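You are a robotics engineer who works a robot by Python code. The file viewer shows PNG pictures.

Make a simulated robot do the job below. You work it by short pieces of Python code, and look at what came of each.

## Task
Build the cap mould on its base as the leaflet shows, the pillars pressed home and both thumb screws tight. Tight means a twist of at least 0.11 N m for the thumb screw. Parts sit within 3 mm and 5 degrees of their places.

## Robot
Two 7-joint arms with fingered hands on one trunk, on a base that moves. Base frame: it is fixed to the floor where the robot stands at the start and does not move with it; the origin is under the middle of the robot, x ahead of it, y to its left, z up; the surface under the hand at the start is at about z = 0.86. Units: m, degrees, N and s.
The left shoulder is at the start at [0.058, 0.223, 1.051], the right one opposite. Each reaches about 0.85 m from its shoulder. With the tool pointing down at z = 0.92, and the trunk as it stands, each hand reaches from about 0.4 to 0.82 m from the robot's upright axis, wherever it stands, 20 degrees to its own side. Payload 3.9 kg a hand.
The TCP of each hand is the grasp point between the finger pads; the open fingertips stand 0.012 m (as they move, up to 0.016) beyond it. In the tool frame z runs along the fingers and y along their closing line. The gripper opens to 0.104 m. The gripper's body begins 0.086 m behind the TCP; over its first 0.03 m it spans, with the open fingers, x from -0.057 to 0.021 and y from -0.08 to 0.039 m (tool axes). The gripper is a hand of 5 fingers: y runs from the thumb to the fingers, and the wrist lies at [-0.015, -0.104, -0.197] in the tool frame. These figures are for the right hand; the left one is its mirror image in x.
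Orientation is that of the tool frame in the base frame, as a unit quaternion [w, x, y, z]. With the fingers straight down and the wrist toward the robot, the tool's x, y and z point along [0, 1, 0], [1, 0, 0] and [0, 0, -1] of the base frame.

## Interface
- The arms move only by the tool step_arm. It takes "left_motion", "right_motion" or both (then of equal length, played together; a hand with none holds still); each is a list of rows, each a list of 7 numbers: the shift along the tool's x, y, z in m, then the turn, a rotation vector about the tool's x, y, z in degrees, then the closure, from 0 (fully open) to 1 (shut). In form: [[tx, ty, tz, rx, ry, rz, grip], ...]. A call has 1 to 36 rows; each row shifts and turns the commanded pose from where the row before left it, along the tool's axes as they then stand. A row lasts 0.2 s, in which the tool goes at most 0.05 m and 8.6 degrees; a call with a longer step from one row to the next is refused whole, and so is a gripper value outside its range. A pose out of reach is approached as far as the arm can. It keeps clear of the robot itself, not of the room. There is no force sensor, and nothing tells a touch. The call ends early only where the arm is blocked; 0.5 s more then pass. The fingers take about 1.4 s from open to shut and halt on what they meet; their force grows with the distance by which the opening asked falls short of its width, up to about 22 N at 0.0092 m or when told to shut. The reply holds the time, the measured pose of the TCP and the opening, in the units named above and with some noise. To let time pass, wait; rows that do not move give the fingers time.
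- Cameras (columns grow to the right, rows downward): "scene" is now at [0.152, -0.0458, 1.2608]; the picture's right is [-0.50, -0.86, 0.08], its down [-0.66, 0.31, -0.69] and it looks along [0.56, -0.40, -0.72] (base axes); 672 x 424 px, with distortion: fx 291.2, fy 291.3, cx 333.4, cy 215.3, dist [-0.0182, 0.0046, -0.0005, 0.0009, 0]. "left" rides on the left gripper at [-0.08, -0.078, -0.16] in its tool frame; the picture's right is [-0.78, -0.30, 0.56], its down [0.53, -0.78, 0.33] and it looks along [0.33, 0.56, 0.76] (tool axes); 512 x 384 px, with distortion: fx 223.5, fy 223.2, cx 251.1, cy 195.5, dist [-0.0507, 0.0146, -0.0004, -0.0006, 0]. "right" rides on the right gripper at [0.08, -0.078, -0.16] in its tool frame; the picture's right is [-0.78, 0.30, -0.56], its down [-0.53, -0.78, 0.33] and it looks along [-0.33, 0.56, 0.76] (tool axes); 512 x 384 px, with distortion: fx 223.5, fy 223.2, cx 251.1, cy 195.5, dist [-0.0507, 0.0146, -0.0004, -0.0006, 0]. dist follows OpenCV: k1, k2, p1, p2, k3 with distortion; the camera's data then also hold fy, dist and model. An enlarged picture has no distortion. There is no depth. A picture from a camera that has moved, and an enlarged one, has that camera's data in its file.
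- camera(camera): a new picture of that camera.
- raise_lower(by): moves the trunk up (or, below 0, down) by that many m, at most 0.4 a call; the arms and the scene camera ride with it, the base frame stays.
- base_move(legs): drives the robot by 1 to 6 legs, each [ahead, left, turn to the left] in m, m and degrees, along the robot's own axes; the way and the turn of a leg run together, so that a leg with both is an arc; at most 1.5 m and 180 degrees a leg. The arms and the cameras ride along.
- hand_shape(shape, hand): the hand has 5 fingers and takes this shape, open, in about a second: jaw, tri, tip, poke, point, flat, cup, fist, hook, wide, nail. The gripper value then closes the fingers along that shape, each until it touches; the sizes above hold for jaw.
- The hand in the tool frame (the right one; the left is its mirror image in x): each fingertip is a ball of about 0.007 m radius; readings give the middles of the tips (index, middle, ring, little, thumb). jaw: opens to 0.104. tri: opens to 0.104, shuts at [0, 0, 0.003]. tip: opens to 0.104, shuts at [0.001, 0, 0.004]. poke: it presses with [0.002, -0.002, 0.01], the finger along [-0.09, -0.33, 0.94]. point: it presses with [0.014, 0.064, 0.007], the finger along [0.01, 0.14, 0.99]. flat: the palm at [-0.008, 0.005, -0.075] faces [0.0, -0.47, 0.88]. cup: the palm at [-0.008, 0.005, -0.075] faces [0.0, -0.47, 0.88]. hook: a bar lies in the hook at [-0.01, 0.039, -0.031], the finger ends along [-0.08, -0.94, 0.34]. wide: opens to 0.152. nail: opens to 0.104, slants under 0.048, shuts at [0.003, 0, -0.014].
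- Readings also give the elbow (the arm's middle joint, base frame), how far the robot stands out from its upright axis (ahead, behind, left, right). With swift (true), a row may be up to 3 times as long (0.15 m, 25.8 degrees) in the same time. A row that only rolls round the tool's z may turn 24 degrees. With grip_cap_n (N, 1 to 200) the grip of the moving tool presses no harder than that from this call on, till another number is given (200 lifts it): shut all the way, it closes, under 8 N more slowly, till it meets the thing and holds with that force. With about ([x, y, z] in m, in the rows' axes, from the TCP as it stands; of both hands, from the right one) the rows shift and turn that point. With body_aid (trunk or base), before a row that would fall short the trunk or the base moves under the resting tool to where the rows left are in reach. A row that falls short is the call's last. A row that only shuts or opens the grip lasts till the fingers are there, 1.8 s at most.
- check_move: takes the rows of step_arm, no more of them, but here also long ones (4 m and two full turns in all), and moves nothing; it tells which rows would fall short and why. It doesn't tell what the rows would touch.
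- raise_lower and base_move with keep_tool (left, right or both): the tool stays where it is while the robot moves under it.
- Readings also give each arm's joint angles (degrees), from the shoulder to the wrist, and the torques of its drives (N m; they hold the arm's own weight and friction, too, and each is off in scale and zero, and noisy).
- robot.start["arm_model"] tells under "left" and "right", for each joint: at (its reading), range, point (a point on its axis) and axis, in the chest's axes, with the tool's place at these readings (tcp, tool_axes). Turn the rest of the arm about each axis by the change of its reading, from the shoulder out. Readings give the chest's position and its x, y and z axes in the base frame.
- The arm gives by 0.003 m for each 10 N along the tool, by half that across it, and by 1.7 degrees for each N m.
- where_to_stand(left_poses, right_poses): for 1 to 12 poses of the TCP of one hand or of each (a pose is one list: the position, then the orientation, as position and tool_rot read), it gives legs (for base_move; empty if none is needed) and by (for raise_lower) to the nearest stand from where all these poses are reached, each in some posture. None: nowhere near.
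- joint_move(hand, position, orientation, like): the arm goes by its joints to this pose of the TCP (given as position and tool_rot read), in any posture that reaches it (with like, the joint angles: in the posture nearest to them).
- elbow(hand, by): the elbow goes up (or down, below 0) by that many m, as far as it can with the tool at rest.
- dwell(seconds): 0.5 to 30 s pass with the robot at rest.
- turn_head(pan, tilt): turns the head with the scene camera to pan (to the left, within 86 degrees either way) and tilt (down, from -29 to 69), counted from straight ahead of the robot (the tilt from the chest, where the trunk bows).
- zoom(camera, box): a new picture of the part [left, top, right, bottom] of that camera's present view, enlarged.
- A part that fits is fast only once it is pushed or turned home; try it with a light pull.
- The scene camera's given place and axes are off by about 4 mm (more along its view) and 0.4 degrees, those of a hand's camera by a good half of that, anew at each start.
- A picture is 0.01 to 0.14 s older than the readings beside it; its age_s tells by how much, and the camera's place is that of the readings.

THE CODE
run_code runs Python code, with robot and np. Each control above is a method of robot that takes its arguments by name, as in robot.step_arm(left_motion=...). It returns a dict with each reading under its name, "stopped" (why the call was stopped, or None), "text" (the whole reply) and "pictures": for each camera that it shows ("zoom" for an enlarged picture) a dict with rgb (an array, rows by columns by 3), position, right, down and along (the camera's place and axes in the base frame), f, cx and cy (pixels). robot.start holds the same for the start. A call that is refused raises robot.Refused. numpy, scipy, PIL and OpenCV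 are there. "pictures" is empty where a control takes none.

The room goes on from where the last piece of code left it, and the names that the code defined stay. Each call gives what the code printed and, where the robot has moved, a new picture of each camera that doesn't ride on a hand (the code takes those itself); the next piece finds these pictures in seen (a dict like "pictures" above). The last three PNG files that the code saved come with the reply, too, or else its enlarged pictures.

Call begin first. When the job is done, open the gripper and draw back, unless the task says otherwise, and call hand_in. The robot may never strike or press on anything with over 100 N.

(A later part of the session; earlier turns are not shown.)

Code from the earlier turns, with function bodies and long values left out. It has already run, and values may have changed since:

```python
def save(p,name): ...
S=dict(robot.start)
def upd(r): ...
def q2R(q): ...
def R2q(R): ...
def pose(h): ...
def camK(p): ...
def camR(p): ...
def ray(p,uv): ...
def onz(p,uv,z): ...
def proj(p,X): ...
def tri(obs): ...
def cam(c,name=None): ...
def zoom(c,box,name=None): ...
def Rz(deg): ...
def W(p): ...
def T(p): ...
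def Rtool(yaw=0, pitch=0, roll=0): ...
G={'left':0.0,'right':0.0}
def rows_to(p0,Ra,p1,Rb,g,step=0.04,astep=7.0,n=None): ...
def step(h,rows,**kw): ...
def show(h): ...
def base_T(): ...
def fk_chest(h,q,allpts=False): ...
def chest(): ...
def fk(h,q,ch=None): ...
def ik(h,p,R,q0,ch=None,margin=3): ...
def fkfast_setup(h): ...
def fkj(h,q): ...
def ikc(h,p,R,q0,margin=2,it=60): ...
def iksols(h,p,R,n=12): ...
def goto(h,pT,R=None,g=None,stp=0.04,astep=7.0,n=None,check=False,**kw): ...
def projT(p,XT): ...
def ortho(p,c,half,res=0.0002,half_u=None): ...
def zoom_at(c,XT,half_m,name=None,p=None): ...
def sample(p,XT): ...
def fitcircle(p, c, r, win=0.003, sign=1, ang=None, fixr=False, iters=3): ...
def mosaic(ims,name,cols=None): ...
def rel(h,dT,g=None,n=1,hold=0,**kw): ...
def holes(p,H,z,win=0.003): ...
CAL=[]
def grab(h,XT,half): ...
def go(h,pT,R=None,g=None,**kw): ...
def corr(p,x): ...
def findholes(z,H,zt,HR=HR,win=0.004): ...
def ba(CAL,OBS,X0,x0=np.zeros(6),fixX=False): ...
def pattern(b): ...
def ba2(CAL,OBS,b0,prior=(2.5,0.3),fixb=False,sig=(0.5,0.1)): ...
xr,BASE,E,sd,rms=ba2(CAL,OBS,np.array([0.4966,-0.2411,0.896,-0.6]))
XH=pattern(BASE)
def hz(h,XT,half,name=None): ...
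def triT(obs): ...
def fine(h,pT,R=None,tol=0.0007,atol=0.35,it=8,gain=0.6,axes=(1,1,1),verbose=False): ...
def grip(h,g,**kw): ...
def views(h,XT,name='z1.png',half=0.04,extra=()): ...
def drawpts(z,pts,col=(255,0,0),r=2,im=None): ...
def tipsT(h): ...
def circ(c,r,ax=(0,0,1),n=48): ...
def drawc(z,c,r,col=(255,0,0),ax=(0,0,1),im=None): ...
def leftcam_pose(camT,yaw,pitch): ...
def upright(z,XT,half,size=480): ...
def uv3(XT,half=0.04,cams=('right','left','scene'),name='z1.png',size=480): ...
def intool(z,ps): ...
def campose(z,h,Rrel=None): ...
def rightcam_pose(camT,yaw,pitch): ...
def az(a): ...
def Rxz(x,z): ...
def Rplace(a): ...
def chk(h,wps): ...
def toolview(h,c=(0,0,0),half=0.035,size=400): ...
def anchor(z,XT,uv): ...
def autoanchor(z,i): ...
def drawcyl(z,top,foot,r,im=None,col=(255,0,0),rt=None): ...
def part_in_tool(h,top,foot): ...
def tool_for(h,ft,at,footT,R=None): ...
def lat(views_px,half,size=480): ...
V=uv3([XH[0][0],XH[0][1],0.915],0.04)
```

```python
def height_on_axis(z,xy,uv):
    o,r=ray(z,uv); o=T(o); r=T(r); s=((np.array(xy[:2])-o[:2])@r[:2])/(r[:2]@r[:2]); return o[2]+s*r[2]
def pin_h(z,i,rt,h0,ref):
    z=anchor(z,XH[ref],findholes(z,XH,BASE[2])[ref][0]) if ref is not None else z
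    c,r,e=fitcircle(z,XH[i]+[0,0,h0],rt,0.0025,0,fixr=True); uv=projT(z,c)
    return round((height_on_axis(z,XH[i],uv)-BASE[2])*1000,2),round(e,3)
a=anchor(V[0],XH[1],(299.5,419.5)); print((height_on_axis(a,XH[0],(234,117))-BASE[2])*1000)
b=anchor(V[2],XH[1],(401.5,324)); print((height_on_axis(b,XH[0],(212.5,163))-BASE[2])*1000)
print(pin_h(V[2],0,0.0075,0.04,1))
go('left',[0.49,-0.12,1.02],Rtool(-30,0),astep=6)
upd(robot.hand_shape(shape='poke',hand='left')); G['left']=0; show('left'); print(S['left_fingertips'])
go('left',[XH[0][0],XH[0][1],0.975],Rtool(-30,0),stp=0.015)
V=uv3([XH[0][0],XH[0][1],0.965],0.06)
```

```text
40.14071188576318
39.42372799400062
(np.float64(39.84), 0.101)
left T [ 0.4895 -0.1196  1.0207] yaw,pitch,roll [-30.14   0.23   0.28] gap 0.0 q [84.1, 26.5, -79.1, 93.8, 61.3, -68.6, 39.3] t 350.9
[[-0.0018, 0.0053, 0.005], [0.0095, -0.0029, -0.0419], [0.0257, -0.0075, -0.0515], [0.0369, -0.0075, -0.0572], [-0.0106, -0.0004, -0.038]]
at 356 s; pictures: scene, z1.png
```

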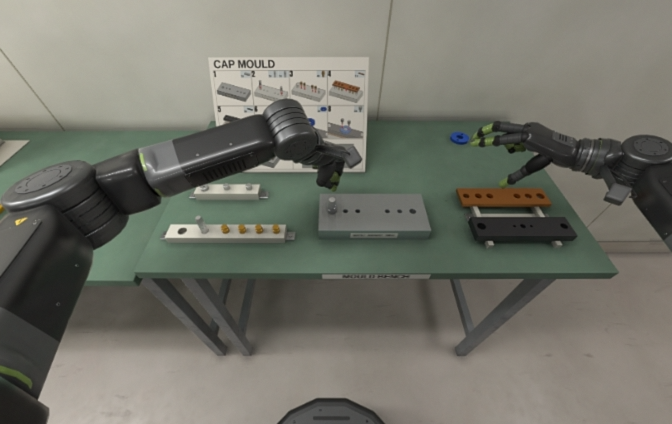

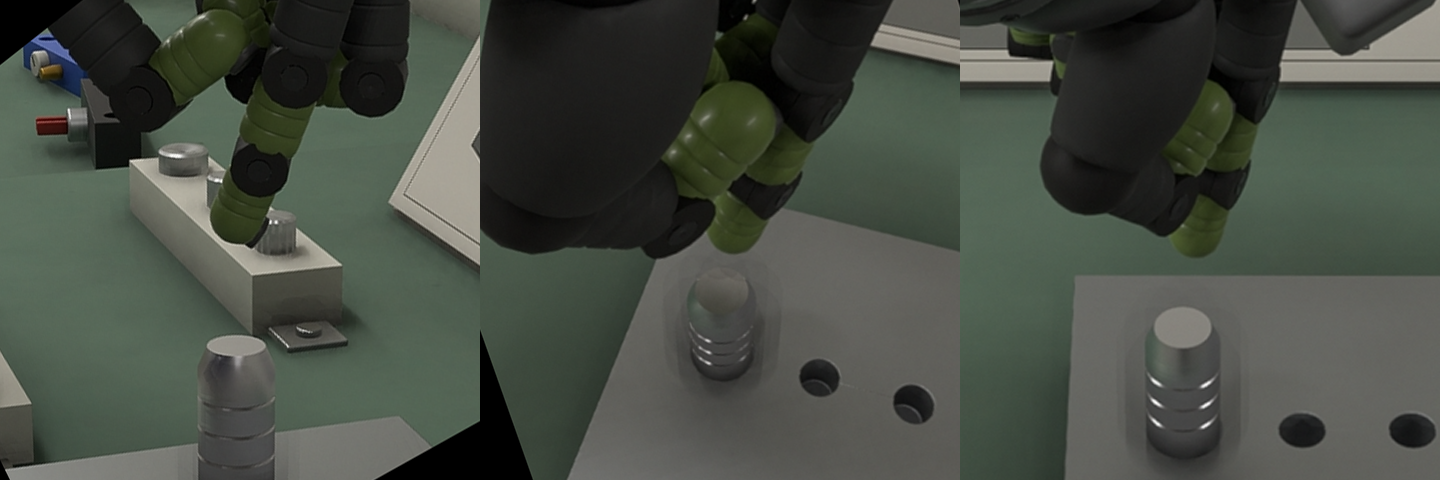

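```python
ims=[]
for k,i in ((15,0),(6,0),(12,5),(15,5),(15,2),(6,1)):
    z=corr(CAL[k]['z'],xr+E[k]); u_=upright(z,XH[i],0.016,300); im=u_['rgb'].copy()
    for dpt,col in ((0,(0,255,0)),(0.015,(255,255,0)),(0.020,(0,255,255)),(0.026,(255,0,255)),(0.030,(255,0,0))):
        im=drawc(u_,XH[i]-[0,0,dpt],[.0104,.0064,.0064,.0064,.0064,.0084][i],col,im=im)
    ims+=[u_['rgb'],im]
mosaic(ims,'z1.png',4)
upd(robot.dwell(seconds=0.5)); print(S['left_fingertips'][0], tipsT('left')[0], XH[0])
```

```text
[-0.0035, 0.0011, 0.0025] [ 0.4974 -0.147   0.9721] [ 0.4974 -0.1433  0.8957]
at 358 s; pictures: scene, z1.png
```

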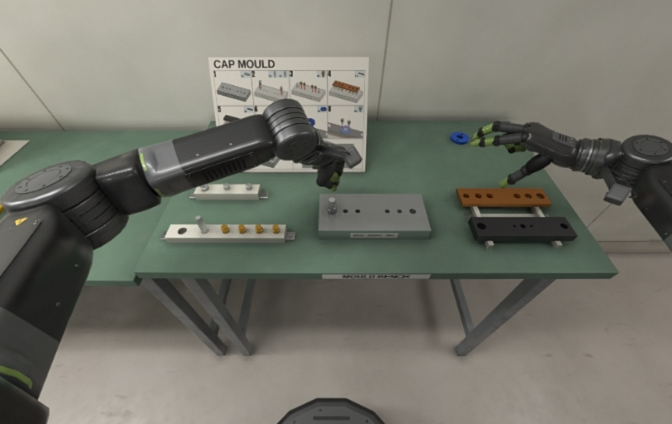

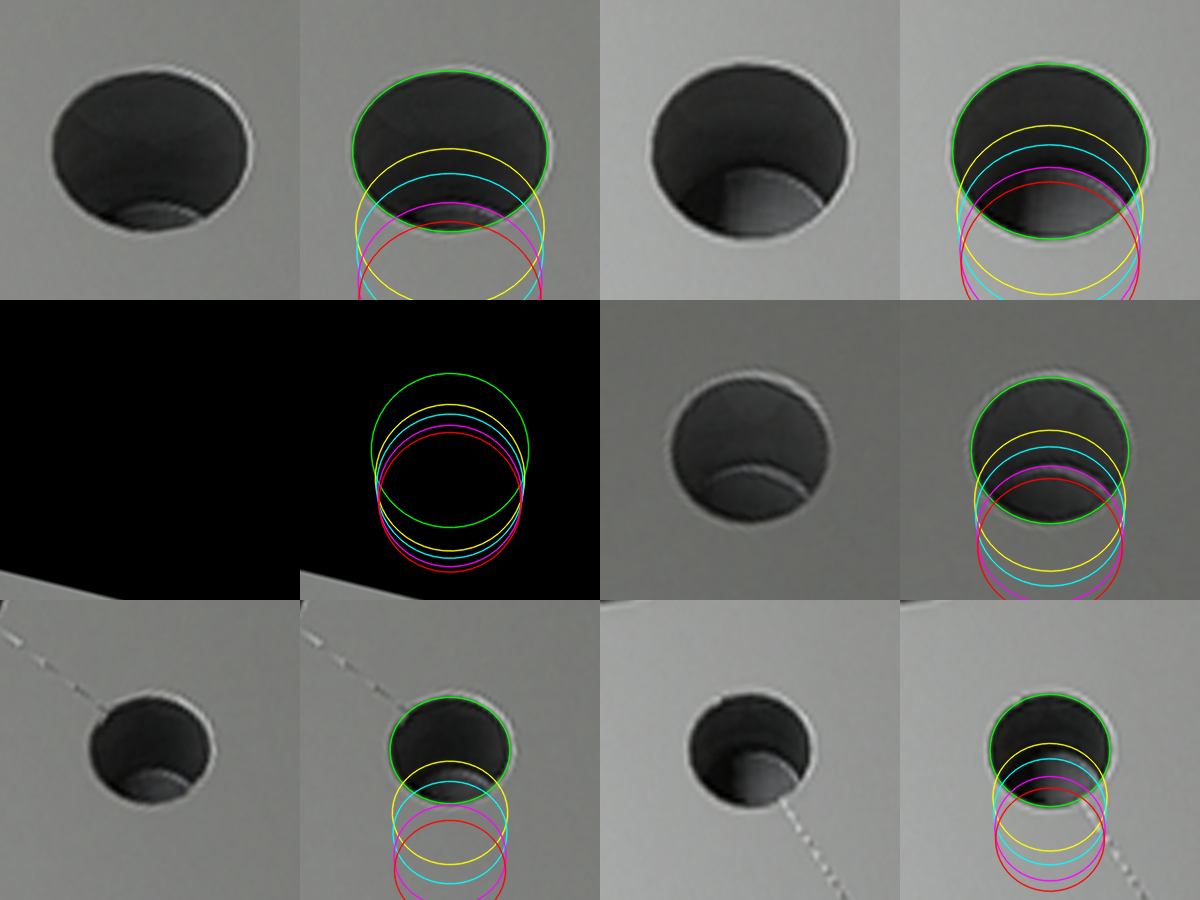

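```python
def tau(h): return np.array(S[h+'_joint torques'],float)
def force(h,t0):
    q=np.array(S[h+'_joint angles'],float); P,Rt,J,_=fkj(h,q); c,C=chest()
    Jv=J[:3]; w=np.array([.5,.5,.7,.7,2,2,2])
    f=np.linalg.lstsq(Jv.T*w[:,None],(tau(h)-t0)*w,rcond=None)[0]
    return -T(C@f)   # force of the world on the hand
def press(h,total,stp=0.002,maxgive=0.012,verbose=True):
    z0=T(pose(h)[0])[2]; t0=tau(h); n=0; log=[]
    while n*stp<total-1e-9:
        rel(h,[0,0,-stp],hold=1); n+=1; p=T(pose(h)[0]); give=p[2]-(z0-n*stp)
        if verbose: print(n,np.round(p*1000,1),'give',round(give*1000,1),'F',np.round(force(h,t0),1),S[h+'_fingertips'][0])
        if give>maxgive or S.get('stopped'): break
    return n*stp
off=tipsT('left')[0]-T(pose('left')[0])
t=np.r_[XH[0][:2]-off[:2],0.9357+0.007-off[2]+0.004]
go('left',t,Rtool(-30,0),stp=0.008); fine('left',t,Rtool(-30,0),it=3); show('left')
dn=press('left',0.018,maxgive=0.009)
V=uv3([XH[0][0],XH[0][1],0.93],0.045)
```

```text
left T [ 0.499  -0.1394  0.9478] yaw,pitch,roll [-30.25   0.11  -0.04] gap 0.0 q [77.8, 23.1, -82.9, 88.7, 54.8, -61.7, 40.6] t 364.3
1 [ 498.9 -139.9  946.5] give 0.7 F [-0.  -0.   0.3] [-0.0035, -0.0026, 0.002]
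2 [ 498.9 -140.1  946.2] give 2.4 F [ 0.5 -1.   2.5] [-0.0026, -0.0008, 0.0032]
3 [ 498.9 -140.4  946.5] give 4.7 F [-0.  -1.5  5.8] [-0.001, 0.0, 0.0032]
4 [ 498.5 -140.1  946.2] give 6.4 F [-1.1 -0.3  8.6] [-0.0023, -0.0015, 0.0025]
5 [ 498.7 -140.   946.2] give 8.4 F [-0.3 -0.8 10.3] [-0.0023, -0.0015, 0.0025]
6 [ 498.8 -139.9  945.9] give 10.1 F [-1.6  0.8 13.9] [-0.0023, -0.0015, 0.0025]
at 374 s; pictures: scene, z1.png
```

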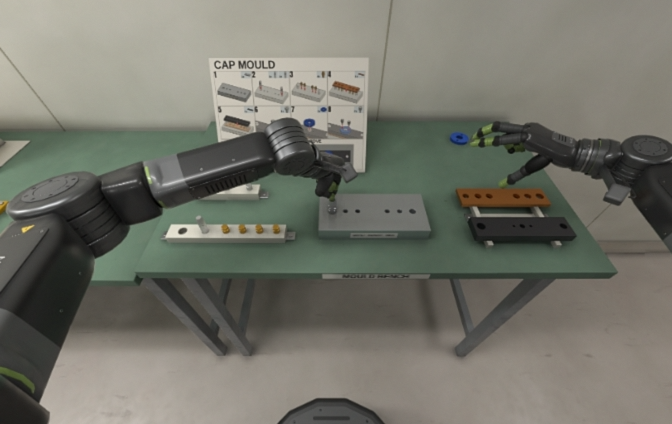

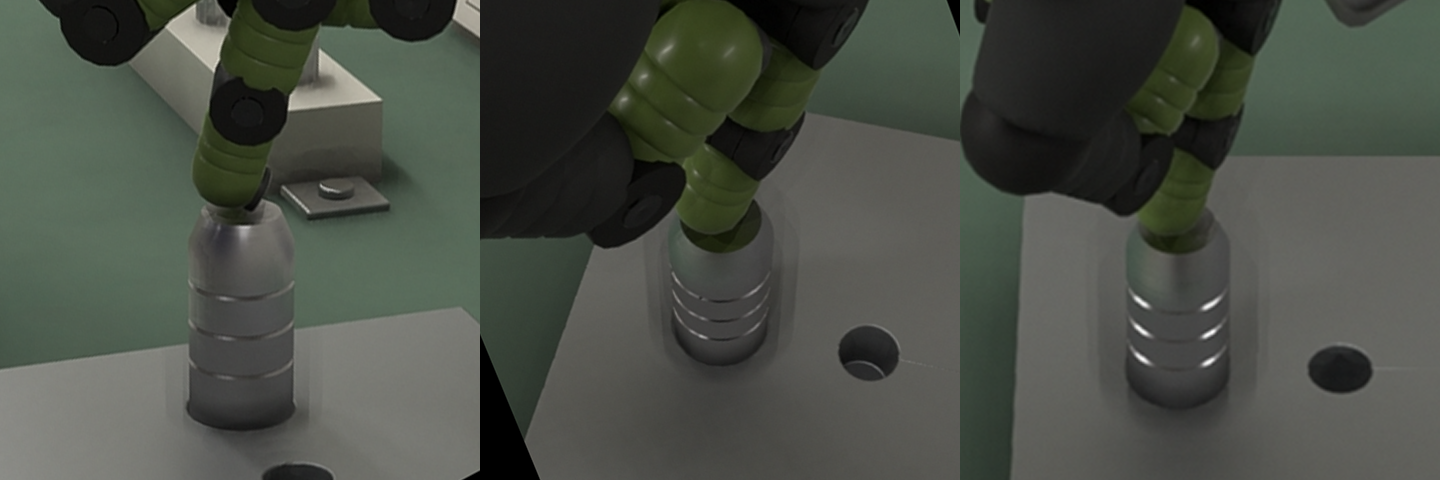

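```python
t0=tau('left'); F0=13.9
for k in range(10):
    r=rel('left',[0,0,-0.002],hold=1); dn+=0.002; F=force('left',t0)
    print(k,np.round(T(pose('left')[0])*1000,1),'F',np.round(F+[0,0,F0],1),S['left_fingertips'][0],r['stopped'])
    if F[2]+F0>35 or r['stopped']: break
print([l for l in r['text'].split('\n') if not l.startswith(('left_','right_'))])
V=uv3([XH[0][0],XH[0][1],0.93],0.045)
```

```text
0 [ 501.4 -140.8  944.9] F [ 7.8 -4.1 14.4] [-0.0033, -0.0034, 0.0014] None
1 [ 501.1 -141.   943. ] F [ 7.5 -3.6 13.3] [-0.0037, -0.0096, -0.001] None
2 [ 501.1 -141.   943. ] F [ 6.5 -3.  16.2] [-0.0037, -0.0096, -0.001] None
3 [ 501.7 -141.3  942.5] F [ 7.3 -2.6 19.1] [-0.0049, -0.0089, -0.0017] None
4 [ 502.4 -141.3  942. ] F [ 8.5 -2.6 21.7] [-0.0035, -0.0098, -0.0017] None
5 [ 502.7 -141.6  941.8] F [ 8.  -1.8 25. ] [-0.0035, -0.0098, -0.0017] None
6 [ 502.6 -142.   942.6] F [10.7 -2.3 27.1] [-0.0037, -0.0117, -0.0029] None
7 [ 502.9 -142.1  942.3] F [ 9.1 -1.6 30.5] [-0.0049, -0.0108, -0.0032] None
8 [ 503.8 -142.   940.6] F [10.  -1.8 31.7] [-0.0049, -0.0108, -0.0032] None
9 [ 496.4 -139.9  927.3] F [-5.8  2.7 19.6] [-0.0054, -0.0149, -0.0052] None
['clock: 386.3', "left joints allow a turn about the tool's z of: [90.0, -120.0]", 'trunk travel left (down, up): [-0.325, 0.066]', 'robot x, y, heading: [-0.095, -0.1112, -19.5]', 'stands out: [0.597, 0.353, 0.397, 0.58]', 'chest position: [-0.1175, -0.1039, 1.211]', 'chest axes: [[0.9426, -0.3335, -0.0153], [0.3335, 0.9427, 0.001], [0.0141, -0.006, 0.9999]]', 'head pan, tilt: [0.0, 48.1]']
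at 389 s; pictures: scene, z1.png
```

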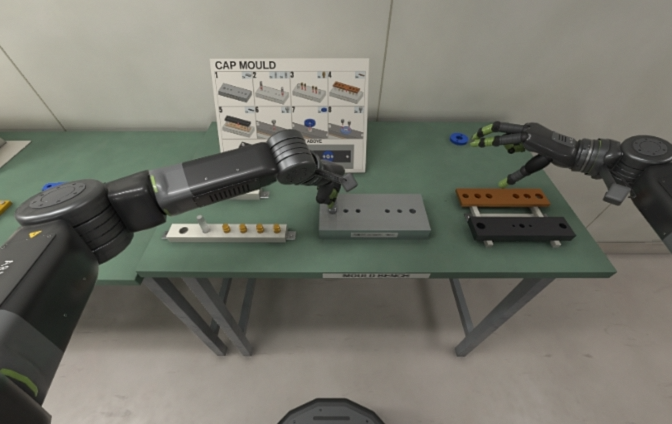

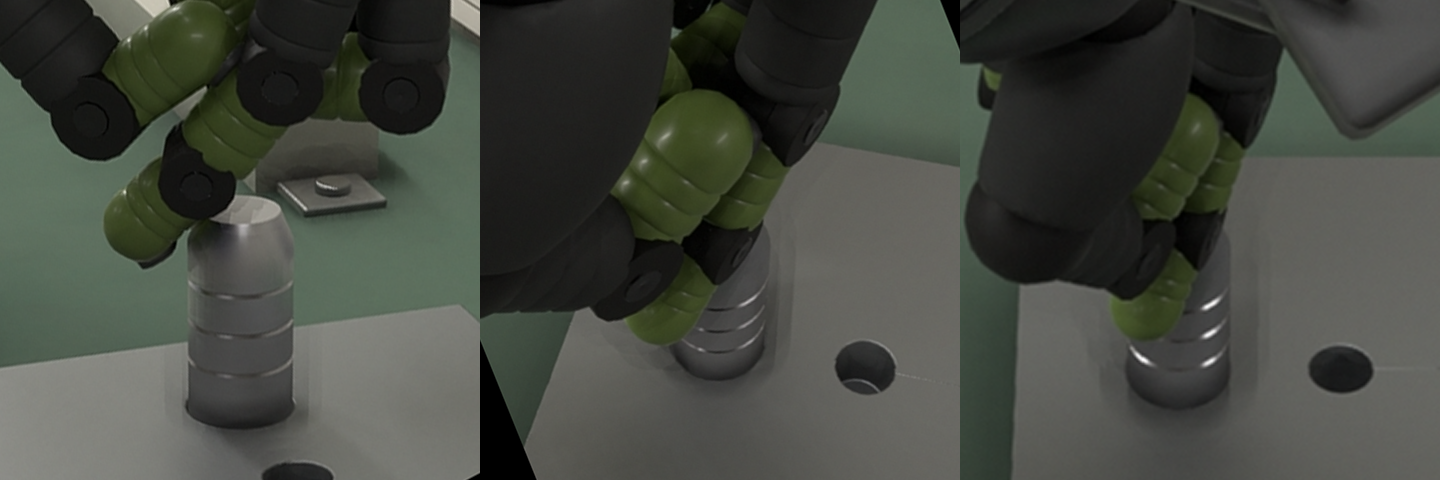

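```python
rel('left',[0,0,0.03],n=6); rel('left',[0,0,0.04],n=3); show('left')
upd(robot.hand_shape(shape='tri',hand='left')); G['left']=0
V=uv3([XH[0][0],XH[0][1],0.915],0.04)
print(pin_h(V[2],0,0.0075,0.04,1))
```

```text
left T [ 0.4979 -0.1403  0.9862] yaw,pitch,roll [-29.78  -0.     0.  ] gap 0.0 q [80.9, 23.0, -80.7, 89.9, 57.6, -65.7, 40.4] t 394.5
(np.float64(39.98), 0.102)
at 399 s; pictures: scene, z1.png
```

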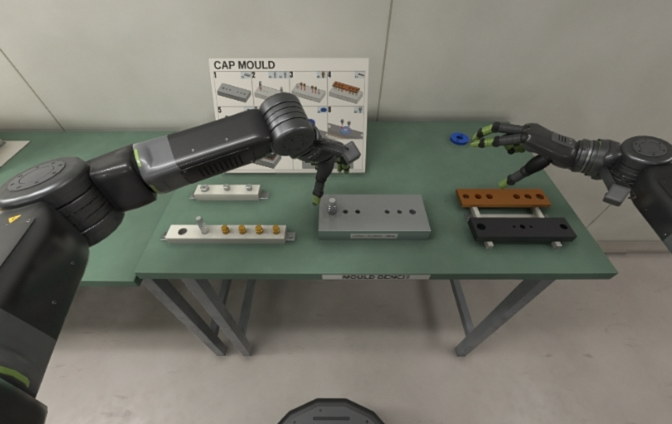

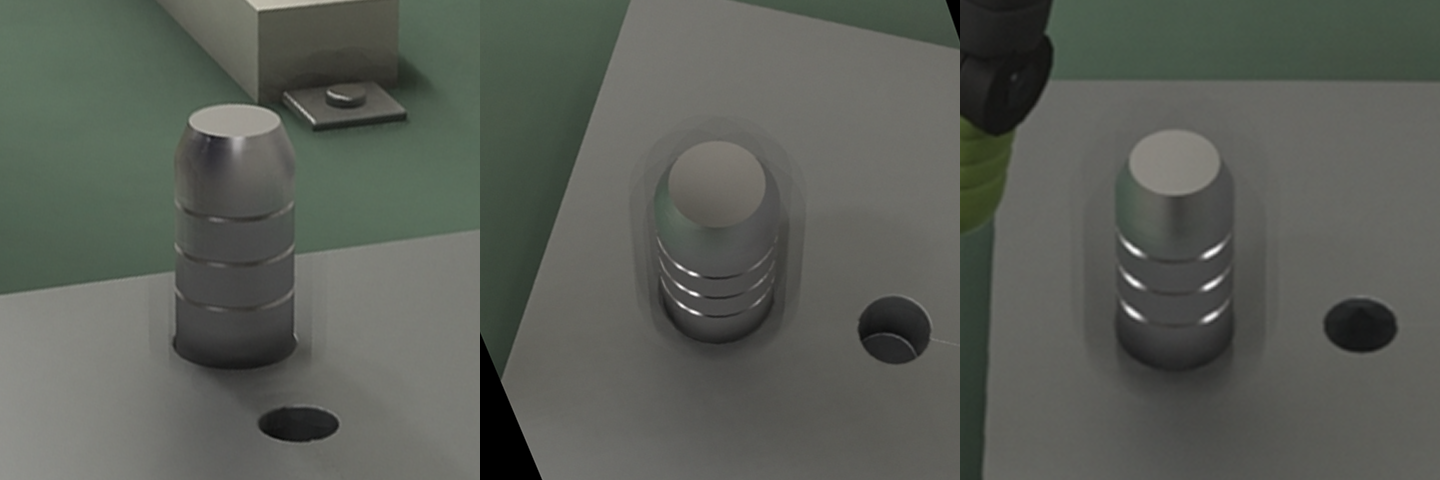

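```python
Rl=Rtool(-10,0)
go('left',[XH[0][0],XH[0][1],0.97],Rl,g=0.55)
t=[XH[0][0],XH[0][1],0.919]
go('left',t,Rl,stp=0.012); fine('left',t,Rl,it=4); show('left')
step('left',[[0,0,0,0,0,0,g] for g in (0.65,0.72,0.78)],grip_cap_n=5); grip('left',1.0,grip_cap_n=5); show('left'); print(S['left_fingertips'])
Va=uv3([XH[0][0],XH[0][1],0.92],0.035,cams=('right','left'),name=None); t0=tau('left')
for k in range(3):
    rel('left',[0,0,0.002],hold=1); print(np.round(T(pose('left')[0])*1000,1),np.round(force('left',t0),1),S['left_fingertips'][0],S['left_fingertips'][4])
Vb=uv3([XH[0][0],XH[0][1],0.92],0.035,cams=('right','left'),name=None)
mosaic(Va+Vb,'z1.png',2)
```

```text
left T [ 0.4976 -0.1431  0.9196] yaw,pitch,roll [-9.98 -0.06 -0.1 ] gap 0.0471 q [75.2, 18.4, -85.1, 88.4, 41.8, -72.0, 65.6] t 404.3
left T [ 0.4978 -0.1431  0.9192] yaw,pitch,roll [-9.98 -0.    0.  ] gap 0.0106 q [75.2, 18.4, -85.1, 88.4, 41.7, -71.9, 65.6] t 408.1
[[-0.0093, 0.0133, 0.0054], [0.0089, 0.0131, 0.0039], [0.025, -0.0065, -0.0557], [0.0368, -0.0076, -0.0635], [-0.0007, -0.0153, 0.0028]]
[ 497.7 -143.   919.8] [ 0.4 -0.4 -3. ] [-0.0099, 0.013, 0.0042] [-0.0007, -0.0153, 0.0028]
[ 498.3 -143.   920. ] [ 0.7 -0.8 -6.5] [-0.0099, 0.013, 0.0042] [0.0, -0.0153, 0.0039]
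[ 497.1 -143.4  922.1] [ 0.3 -0.9 -7.1] [-0.0099, 0.013, 0.0042] [0.0, -0.0153, 0.0039]
at 414 s; pictures: scene, z1.png
```

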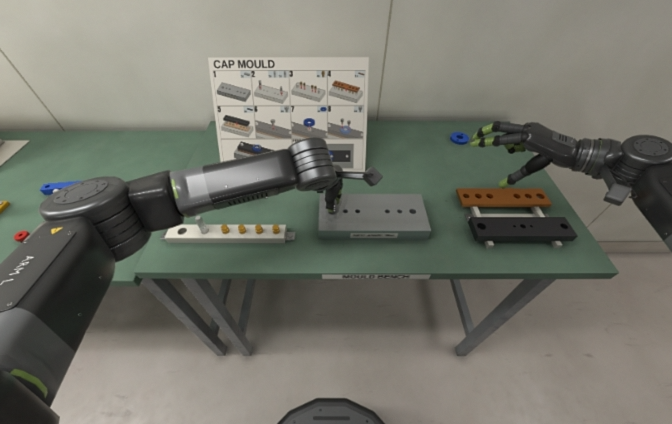

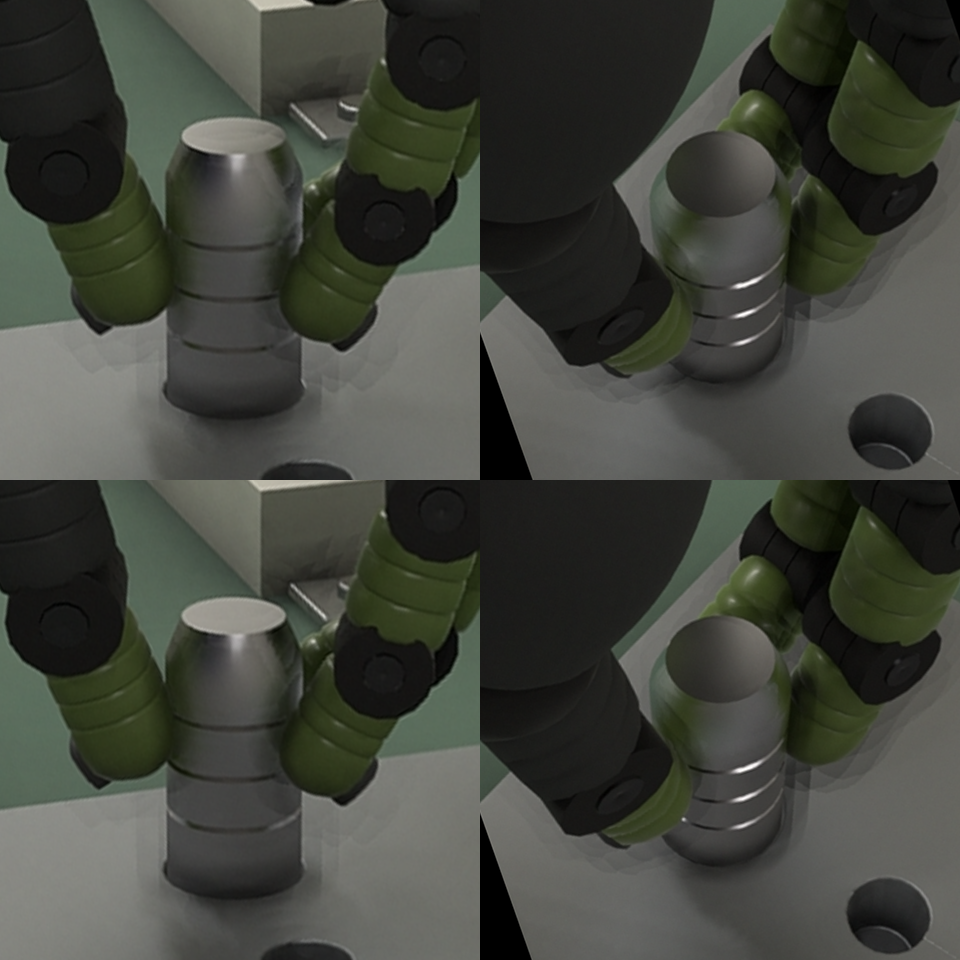

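```python
step('left',[[0,0,0,0,0,0,g] for g in (0.8,0.7,0.6,0.55,0.55)],grip_cap_n=14)
rel('left',[0,0,0.07],n=4)
Rl=Rtool(0,0); P2=np.array([0.4495,0.1592,0.9294])
go('left',[P2[0],P2[1],0.995],Rl); go('left',[P2[0],P2[1],0.95],Rl,stp=0.015); fine('left',[P2[0],P2[1],0.95],Rl,it=3); show('left')
upd(robot.dwell(seconds=0.5))
a=upright(hz('left',P2-[0,0,0.02],0.045),P2-[0,0,0.02],0.04)
print(fitcircle(a,P2,0.0055,0.002,0))
im=drawcyl(a,P2,np.r_[P2[:2],0.8812],0.008,rt=0.0055); im=drawpts(a,tipsT('left')[[0,1,4]],im=im)
mosaic([im],'z1.png')
```

```text
left T [0.4484 0.1597 0.95  ] yaw,pitch,roll [-0.06 -0.03  0.16] gap 0.0456 q [72.6, 65.4, -78.6, 110.9, 52.1, -63.1, 53.1] t 427.5
(array([0.4494, 0.1585, 0.9294]), np.float64(0.005442007660070003), 0.04721666419416895)
at 429 s; pictures: scene, z1.png
```

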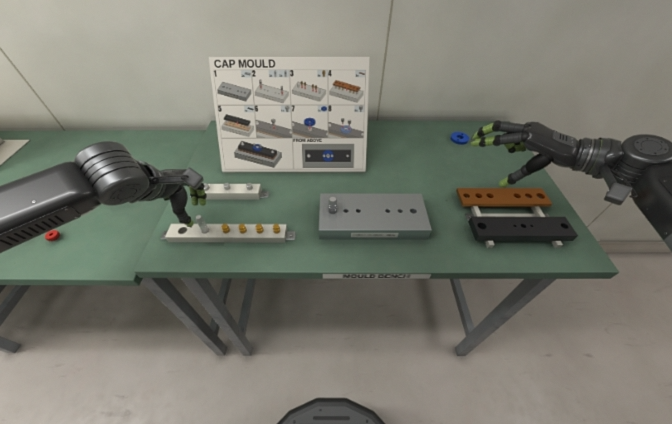

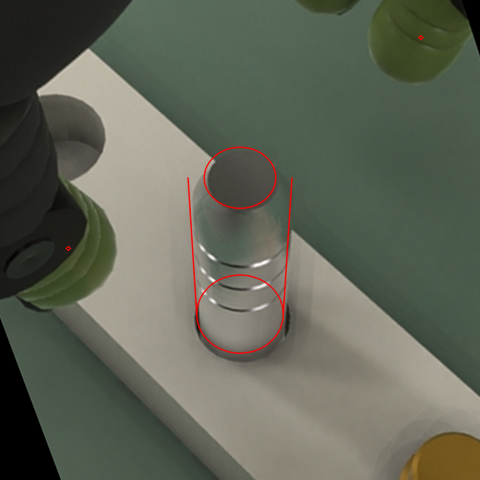

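```python
t=[0.4494,0.1588,0.909]
go('left',t,Rl,stp=0.012); fine('left',t,Rl,it=5); show('left')
step('left',[[0,0,0,0,0,0,g] for g in (0.65,0.72,0.78,0.82)],grip_cap_n=10); grip('left',1.0,grip_cap_n=10); show('left'); print(S['left_fingertips'])
ta=toolview('left',(0,0,0.01),0.04); t0=tau('left'); pg=pose('left')
for k in range(3):
    rel('left',[0,0,0.008],n=3); print(np.round(T(pose('left')[0])*1000,1),np.round(force('left',t0),1),S['left_finger_gap'])
rel('left',[0,0,0.012],n=2)
tb=toolview('left',(0,0,0.01),0.04); print(S['left_fingertips'])
pt=T(pose('left')[0]); sc=upright(hz('scene',pt-[0,0,0.01],0.05),pt-[0,0,0.01],0.05,400)
mosaic([ta,tb,sc],'z1.png')
```

```text
left T [0.4495 0.159  0.9092] yaw,pitch,roll [ 0.04  0.09 -0.07] gap 0.0456 q [69.5, 64.5, -82.2, 109.0, 47.1, -57.7, 56.3] t 435.7
left T [0.4506 0.1582 0.9092] yaw,pitch,roll [ 0.04  0.12 -0.23] gap 0.0074 q [69.5, 64.3, -82.1, 108.9, 47.1, -57.7, 56.3] t 439.9
[[-0.0088, 0.0097, 0.004], [0.0085, 0.0112, 0.0048], [0.0249, -0.0075, -0.0575], [0.0367, -0.0081, -0.0637], [0.0003, -0.0113, 0.0031]]
[450.  157.6 917.4] [ 2.2 -0.3 -2.8] 0.0066
[449.5 157.  925.4] [ 2.  -0.4 -2.4] 0.0065
[448.1 158.5 934.1] [ 1.5  0.1 -2.1] 0.006
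[[-0.0093, 0.0095, 0.0035], [0.0093, 0.011, 0.0041], [0.0245, -0.0041, -0.0656], [0.0366, -0.0062, -0.0707], [0.0003, -0.0113, 0.0031]]
at 448 s; pictures: scene, z1.png
```

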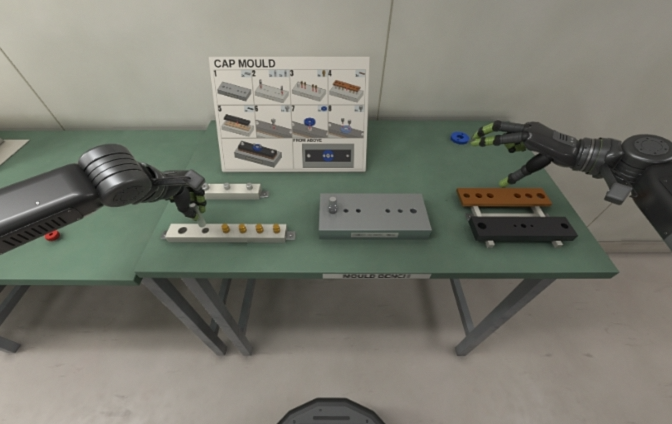

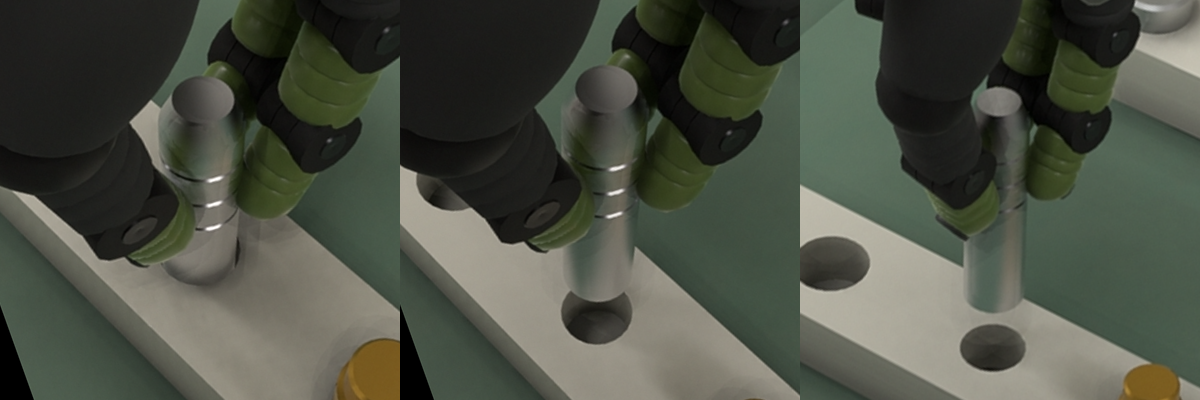

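```python
rel('left',[0,0,0.06],n=4)
upd(robot.base_move(legs=[[0.0,-0.17,0]])); print(base_T()); upd(robot.dwell(seconds=0.5)); show('left')
go('left',[XH[5][0],XH[5][1],1.005],Rl,stp=0.03)
go('right',[0.53,-0.585,1.02],Rtool(65,45))
go('left',[XH[5][0],XH[5][1],0.952],Rl,stp=0.012); fine('left',[XH[5][0],XH[5][1],0.952],Rl,it=3); show('left'); show('right')
V=uv3([XH[5][0],XH[5][1],0.935],0.05)
```

```text
(array([-0.049 , -0.3032]), -0.5)
left T [ 0.4481 -0.0127  1.0064] yaw,pitch,roll [-0.22  0.09 -0.07] gap 0.0062 q [78.4, 65.7, -75.6, 112.2, 58.6, -69.2, 50.2] t 454.1
left T [ 0.4959 -0.3402  0.9517] yaw,pitch,roll [-0.28 -0.03  0.16] gap 0.0071 q [78.4, 11.8, -83.8, 85.6, 41.8, -82.1, 74.9] t 463.3
right T [ 0.5314 -0.5853  1.0209] yaw,pitch,roll [65.07 45.03 -0.09] gap 0.0979 q [53.3, 47.8, -40.4, 60.0, 138.8, -66.1, -82.6] t 463.3
at 466 s; pictures: scene, z1.png
```

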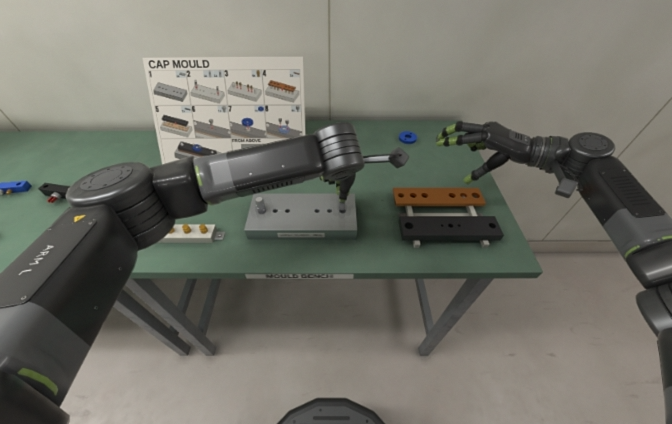

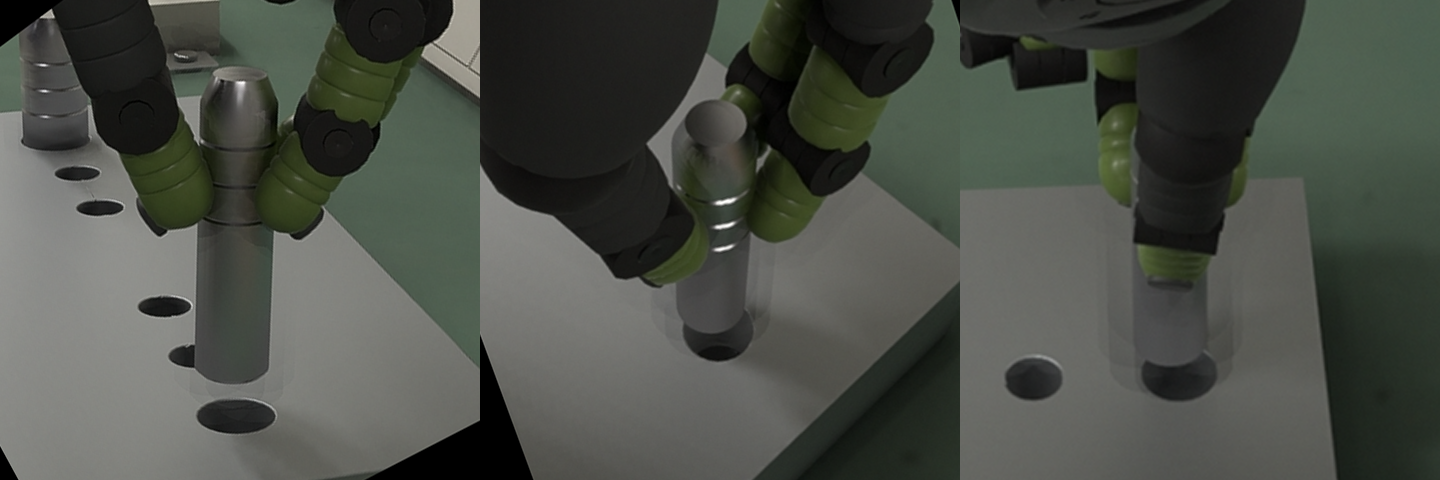

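```python
A=[anchor(V[0],XH[5],(236,416)),anchor(V[1],XH[5],(237.5,331)),anchor(V[2],XH[5],(219,374))]
top,e=triT([(A[0],(240,73)),(A[1],(236,123))]); print(top,e)
foot,e=triT([(A[0],(232,368)),(A[1],(230,307)),(A[2],(210,341))]); print(foot,e,XH[5])
ax=top-foot; print(np.linalg.norm(ax),np.degrees(ax/np.linalg.norm(ax)))
ft,at=part_in_tool('left',top,foot)
tp,Rp=tool_for('left',ft,at,XH[5]+[0,0,0.003])
go('left',tp,Rp,stp=0.003,astep=1); fine('left',tp,Rp,it=6,tol=0.0006); show('left'); print(tp)
V=uv3([XH[5][0],XH[5][1],0.905],0.025)
```

```text
[ 0.4972 -0.3373  0.9718] [0.06 0.06]
[ 0.4953 -0.3374  0.9064] [0.11 0.3  0.33] [ 0.4957 -0.3393  0.8957]
0.06538418448087499 [ 1.6522  0.1013 57.2719]
left T [ 0.4941 -0.3421  0.9446] yaw,pitch,roll [-0.22  1.44  0.24] gap 0.0076 q [77.5, 11.5, -84.6, 86.3, 39.2, -81.8, 76.5] t 473.9
[ 0.495  -0.3421  0.944 ]
at 477 s; pictures: scene, z1.png
```

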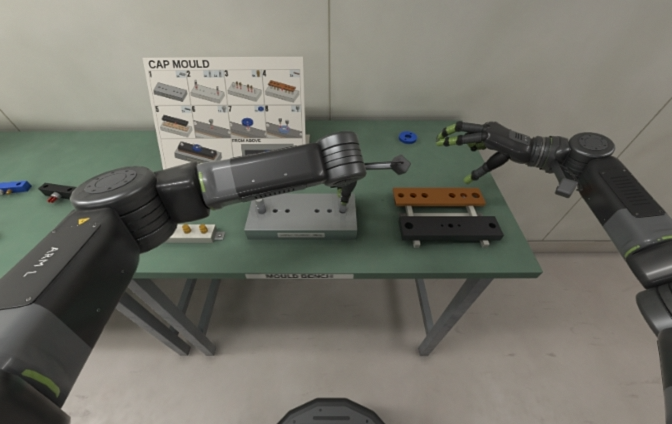

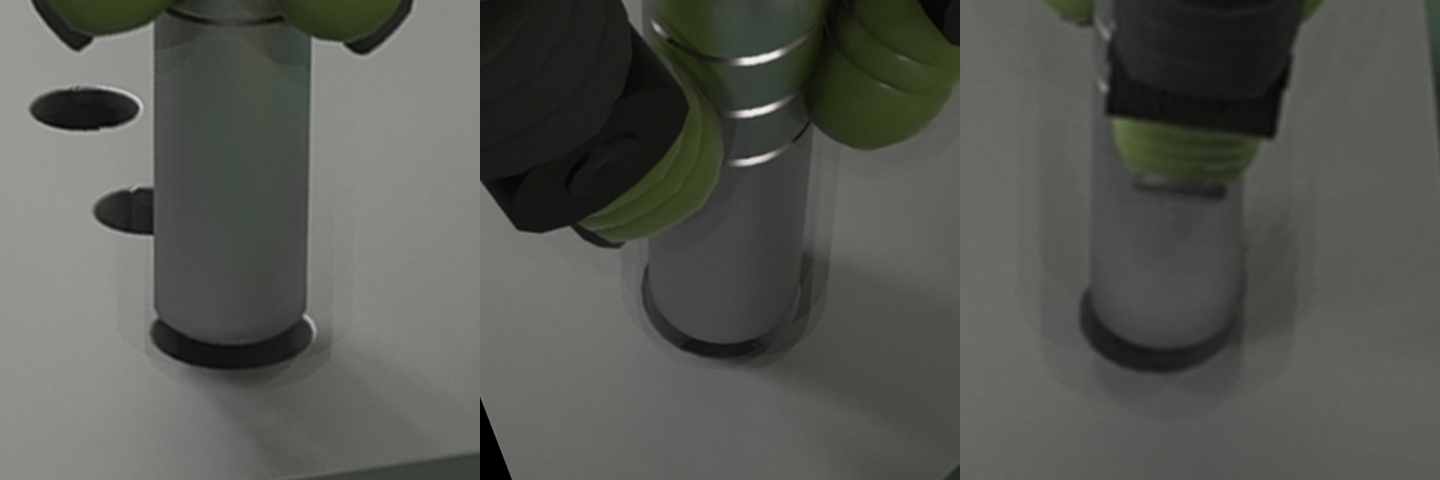

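```python
def descend(h,zT,stp=0.003,fmax=8,lat=(0,0),verbose=True,t0=None):
    t0=tau(h) if t0 is None else t0; z0=T(pose(h)[0])[2]; n=int(np.ceil((z0-zT)/stp)); d=(z0-zT)/n
    for k in range(n):
        r=rel(h,[lat[0]/n,lat[1]/n,-d],hold=1); F=force(h,t0); p=T(pose(h)[0])
        if verbose: print(k,np.round(p*1000,1),'lag',round((p[2]-z0+(k+1)*d)*1000,1),'F',np.round(F,1),S[h+'_finger_gap'])
        if F[2]>fmax or r['stopped']: return False
    return True
print(descend('left',0.912,0.003,9))
V=uv3([XH[5][0],XH[5][1],0.915],0.04)
```

```text
0 [ 495.2 -343.1  941.2] lag -0.4 F [0.1 0.3 0.2] 0.0076
1 [ 495.7 -342.7  937.1] lag -1.6 F [-0.4  0.2  0.7] 0.0076
2 [ 494.8 -342.   935. ] lag -0.7 F [-0.1  0.5  0.5] 0.0076
3 [ 495.5 -341.   932. ] lag -0.7 F [-0.2  0.6  0.4] 0.0076
4 [ 493.9 -341.9  928.5] lag -1.3 F [0.9 0.4 0.3] 0.0076
5 [ 493.4 -341.1  925.5] lag -1.3 F [ 1.  -0.2 -0.5] 0.0062
6 [ 494.2 -340.6  922.3] lag -1.6 F [0.3 0.3 0.2] 0.0067
7 [ 493.3 -341.6  921.1] lag 0.2 F [ 0.2  0.3 -0. ] 0.0067
8 [ 494.3 -341.6  917.8] lag -0.1 F [0.1 0.3 0.5] 0.0071
9 [ 494.4 -342.5  914.8] lag -0.2 F [-0.2  1.2  3. ] 0.0073
10 [ 493.7 -341.8  914.7] lag 2.7 F [-0.5  3.   8.4] 0.0079
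True
at 491 s; pictures: scene, z1.png
```

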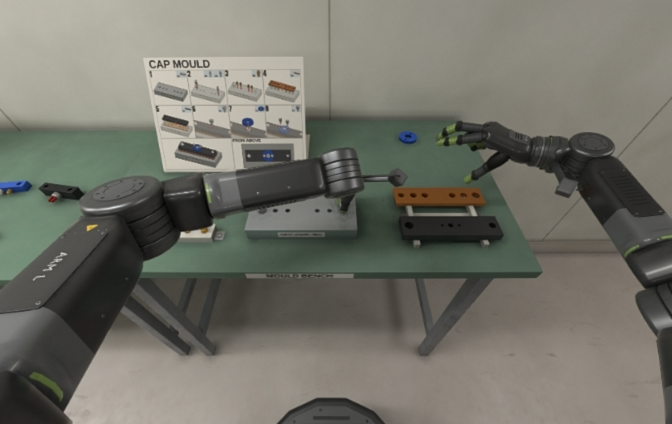

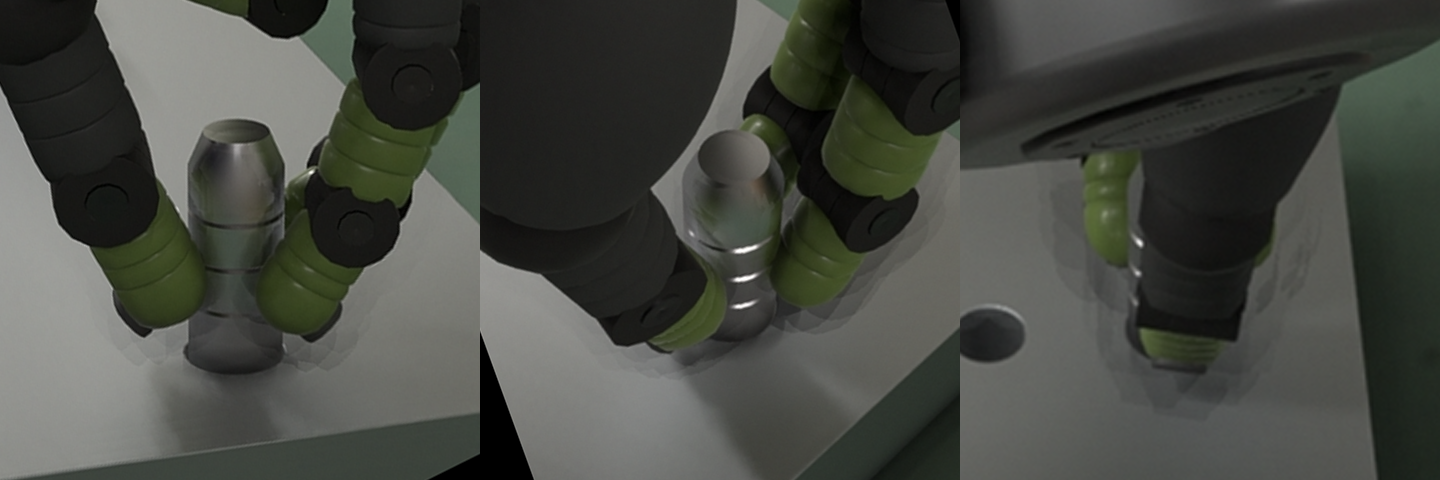

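```python
t0=tau('left'); grip('left',1.0,grip_cap_n=20)
for k in range(7):
    r=rel('left',[0,0,-0.002],hold=1); F=force('left',t0)+[0,0,8.4]; p=T(pose('left')[0]); print(np.round(p*1000,1),np.round(F,1),S['left_finger_gap'])
    if F[2]>24 or p[2]<0.9105: break
nd=(k+1)*0.002+0.0027
z=T(pose('left')[0])[2]
rel('left',[0,0,nd-(0.9147-z)],n=3,hold=1); show('left')
step('left',[[0,0,0,0,0,0,g] for g in (0.85,0.8,0.75,0.75)]); fine('left',[XH[5][0]-0.001,XH[5][1]-0.002,0.917],Rtool(0),it=3)
grip('left',1.0,grip_cap_n=5)
Va=uv3([XH[5][0],XH[5][1],0.92],0.035,cams=('right','left'),name=None); t0=tau('left')
for k in range(3):
    rel('left',[0,0,0.002],hold=1); print(np.round(T(pose('left')[0])*1000,1),np.round(force('left',t0),1))
Vb=uv3([XH[5][0],XH[5][1],0.92],0.035,cams=('right','left'),name=None)
mosaic(Va+Vb,'z1.png',2)
```

```text
[ 494.8 -340.8  914.1] [ 0.4  1.1 10.4] 0.006
[ 494.8 -340.8  913.9] [ 0.7  2.3 13.1] 0.006
[ 494.8 -340.8  913.7] [-0.3  2.2 17.1] 0.0064
[ 494.9 -340.7  913.6] [-0.4  2.5 19.8] 0.0064
[ 494.8 -341.1  914.9] [-0.6  3.  22.9] 0.006
[ 494.9 -341.2  914.6] [-1.6  3.8 26.4] 0.0061
left T [ 0.4932 -0.3414  0.9145] yaw,pitch,roll [-0.06  1.67  0.36] gap 0.0053 q [75.1, 11.4, -86.3, 84.9, 36.6, -79.4, 77.6] t 499.5
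[ 493.9 -341.   916.8] [-0.5  0.5 -1.1]
[ 494.5 -340.5  918.7] [-0.   0.8 -4.9]
[ 496.2 -341.2  920.9] [-1.5  0.5 -4.2]
at 513 s; pictures: scene, z1.png
```

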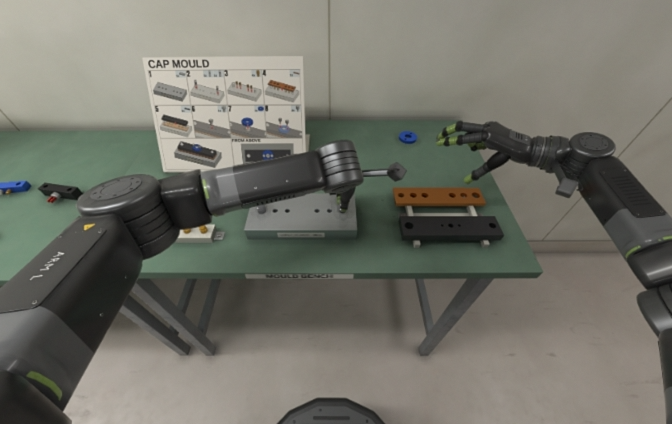

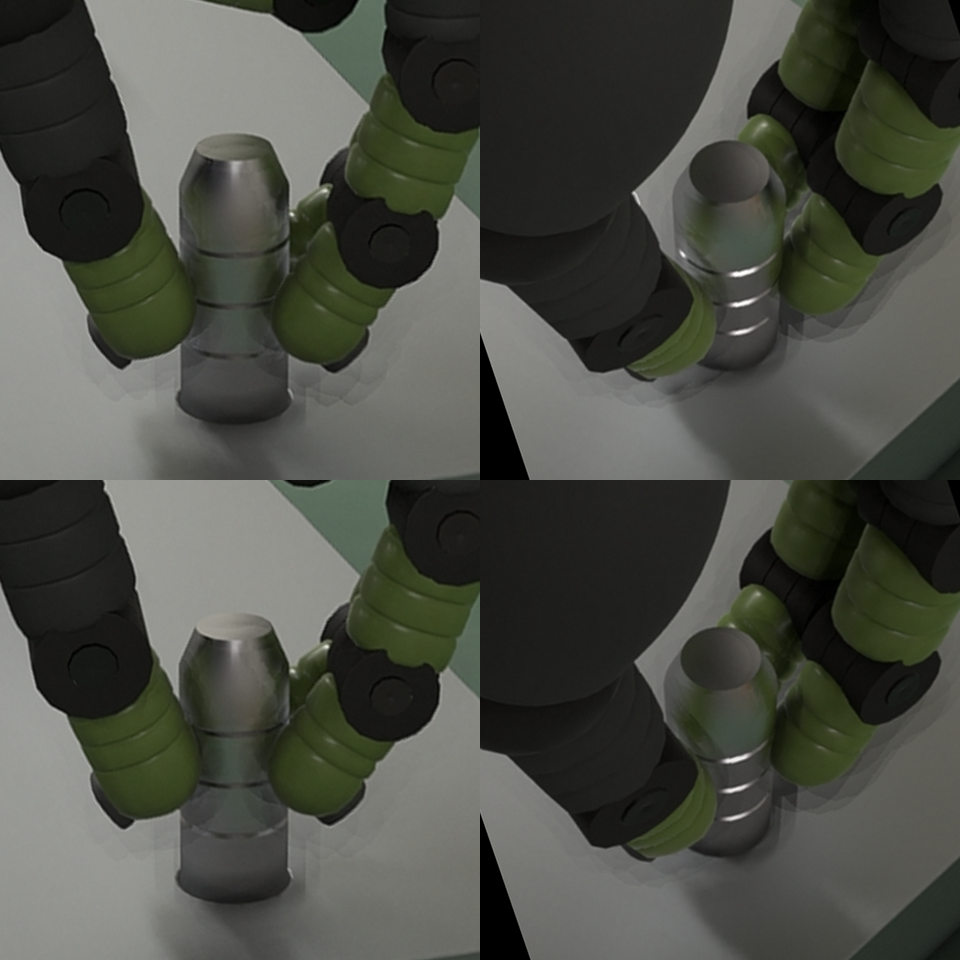

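```python
step('left',[[0,0,0,0,0,0,g] for g in (0.8,0.7,0.6,0.6)],grip_cap_n=10)
rel('left',[0,0,0.08],n=4)
go('left',[0.47,-0.10,1.0],Rtool(0))
z=hz('scene',[0.497,-0.241,0.91],0.08); print(pin_h(z,0,0.0075,0.04,1),pin_h(z,5,0.0055,0.04,4))
upd(robot.base_move(legs=[[0.0,0.13,0]])); print(base_T()); upd(robot.dwell(seconds=0.5))
go('right',[0.51,-0.51,1.02],Rtool(65,45))
go('left',[0.49,0.0,0.975],Rtool(0,45)); upd(robot.dwell(seconds=0.5)); show('left')
C1=np.array([0.4493,-0.0105,0.889])
a=upright(hz('left',C1,0.02),C1,0.016); b=upright(hz('right',C1,0.02),C1,0.016); print(T(a['along']),T(b['along']))
mosaic([a,b],'z1.png')
```

```text
(np.float64(39.82), 0.099) (np.float64(39.71), 0.055)
(array([-0.051 , -0.1757]), -0.3000000000000007)
left T [0.4895 0.0019 0.9745] yaw,pitch,roll [-0.04 44.8  -0.17] gap 0.0417 q [56.6, 51.8, -83.0, 119.7, -22.5, -68.2, 94.5] t 529.3
[ 0.6299  0.3286 -0.7037] [ 0.1275  0.9457 -0.2989]
at 531 s; pictures: scene, z1.png
```

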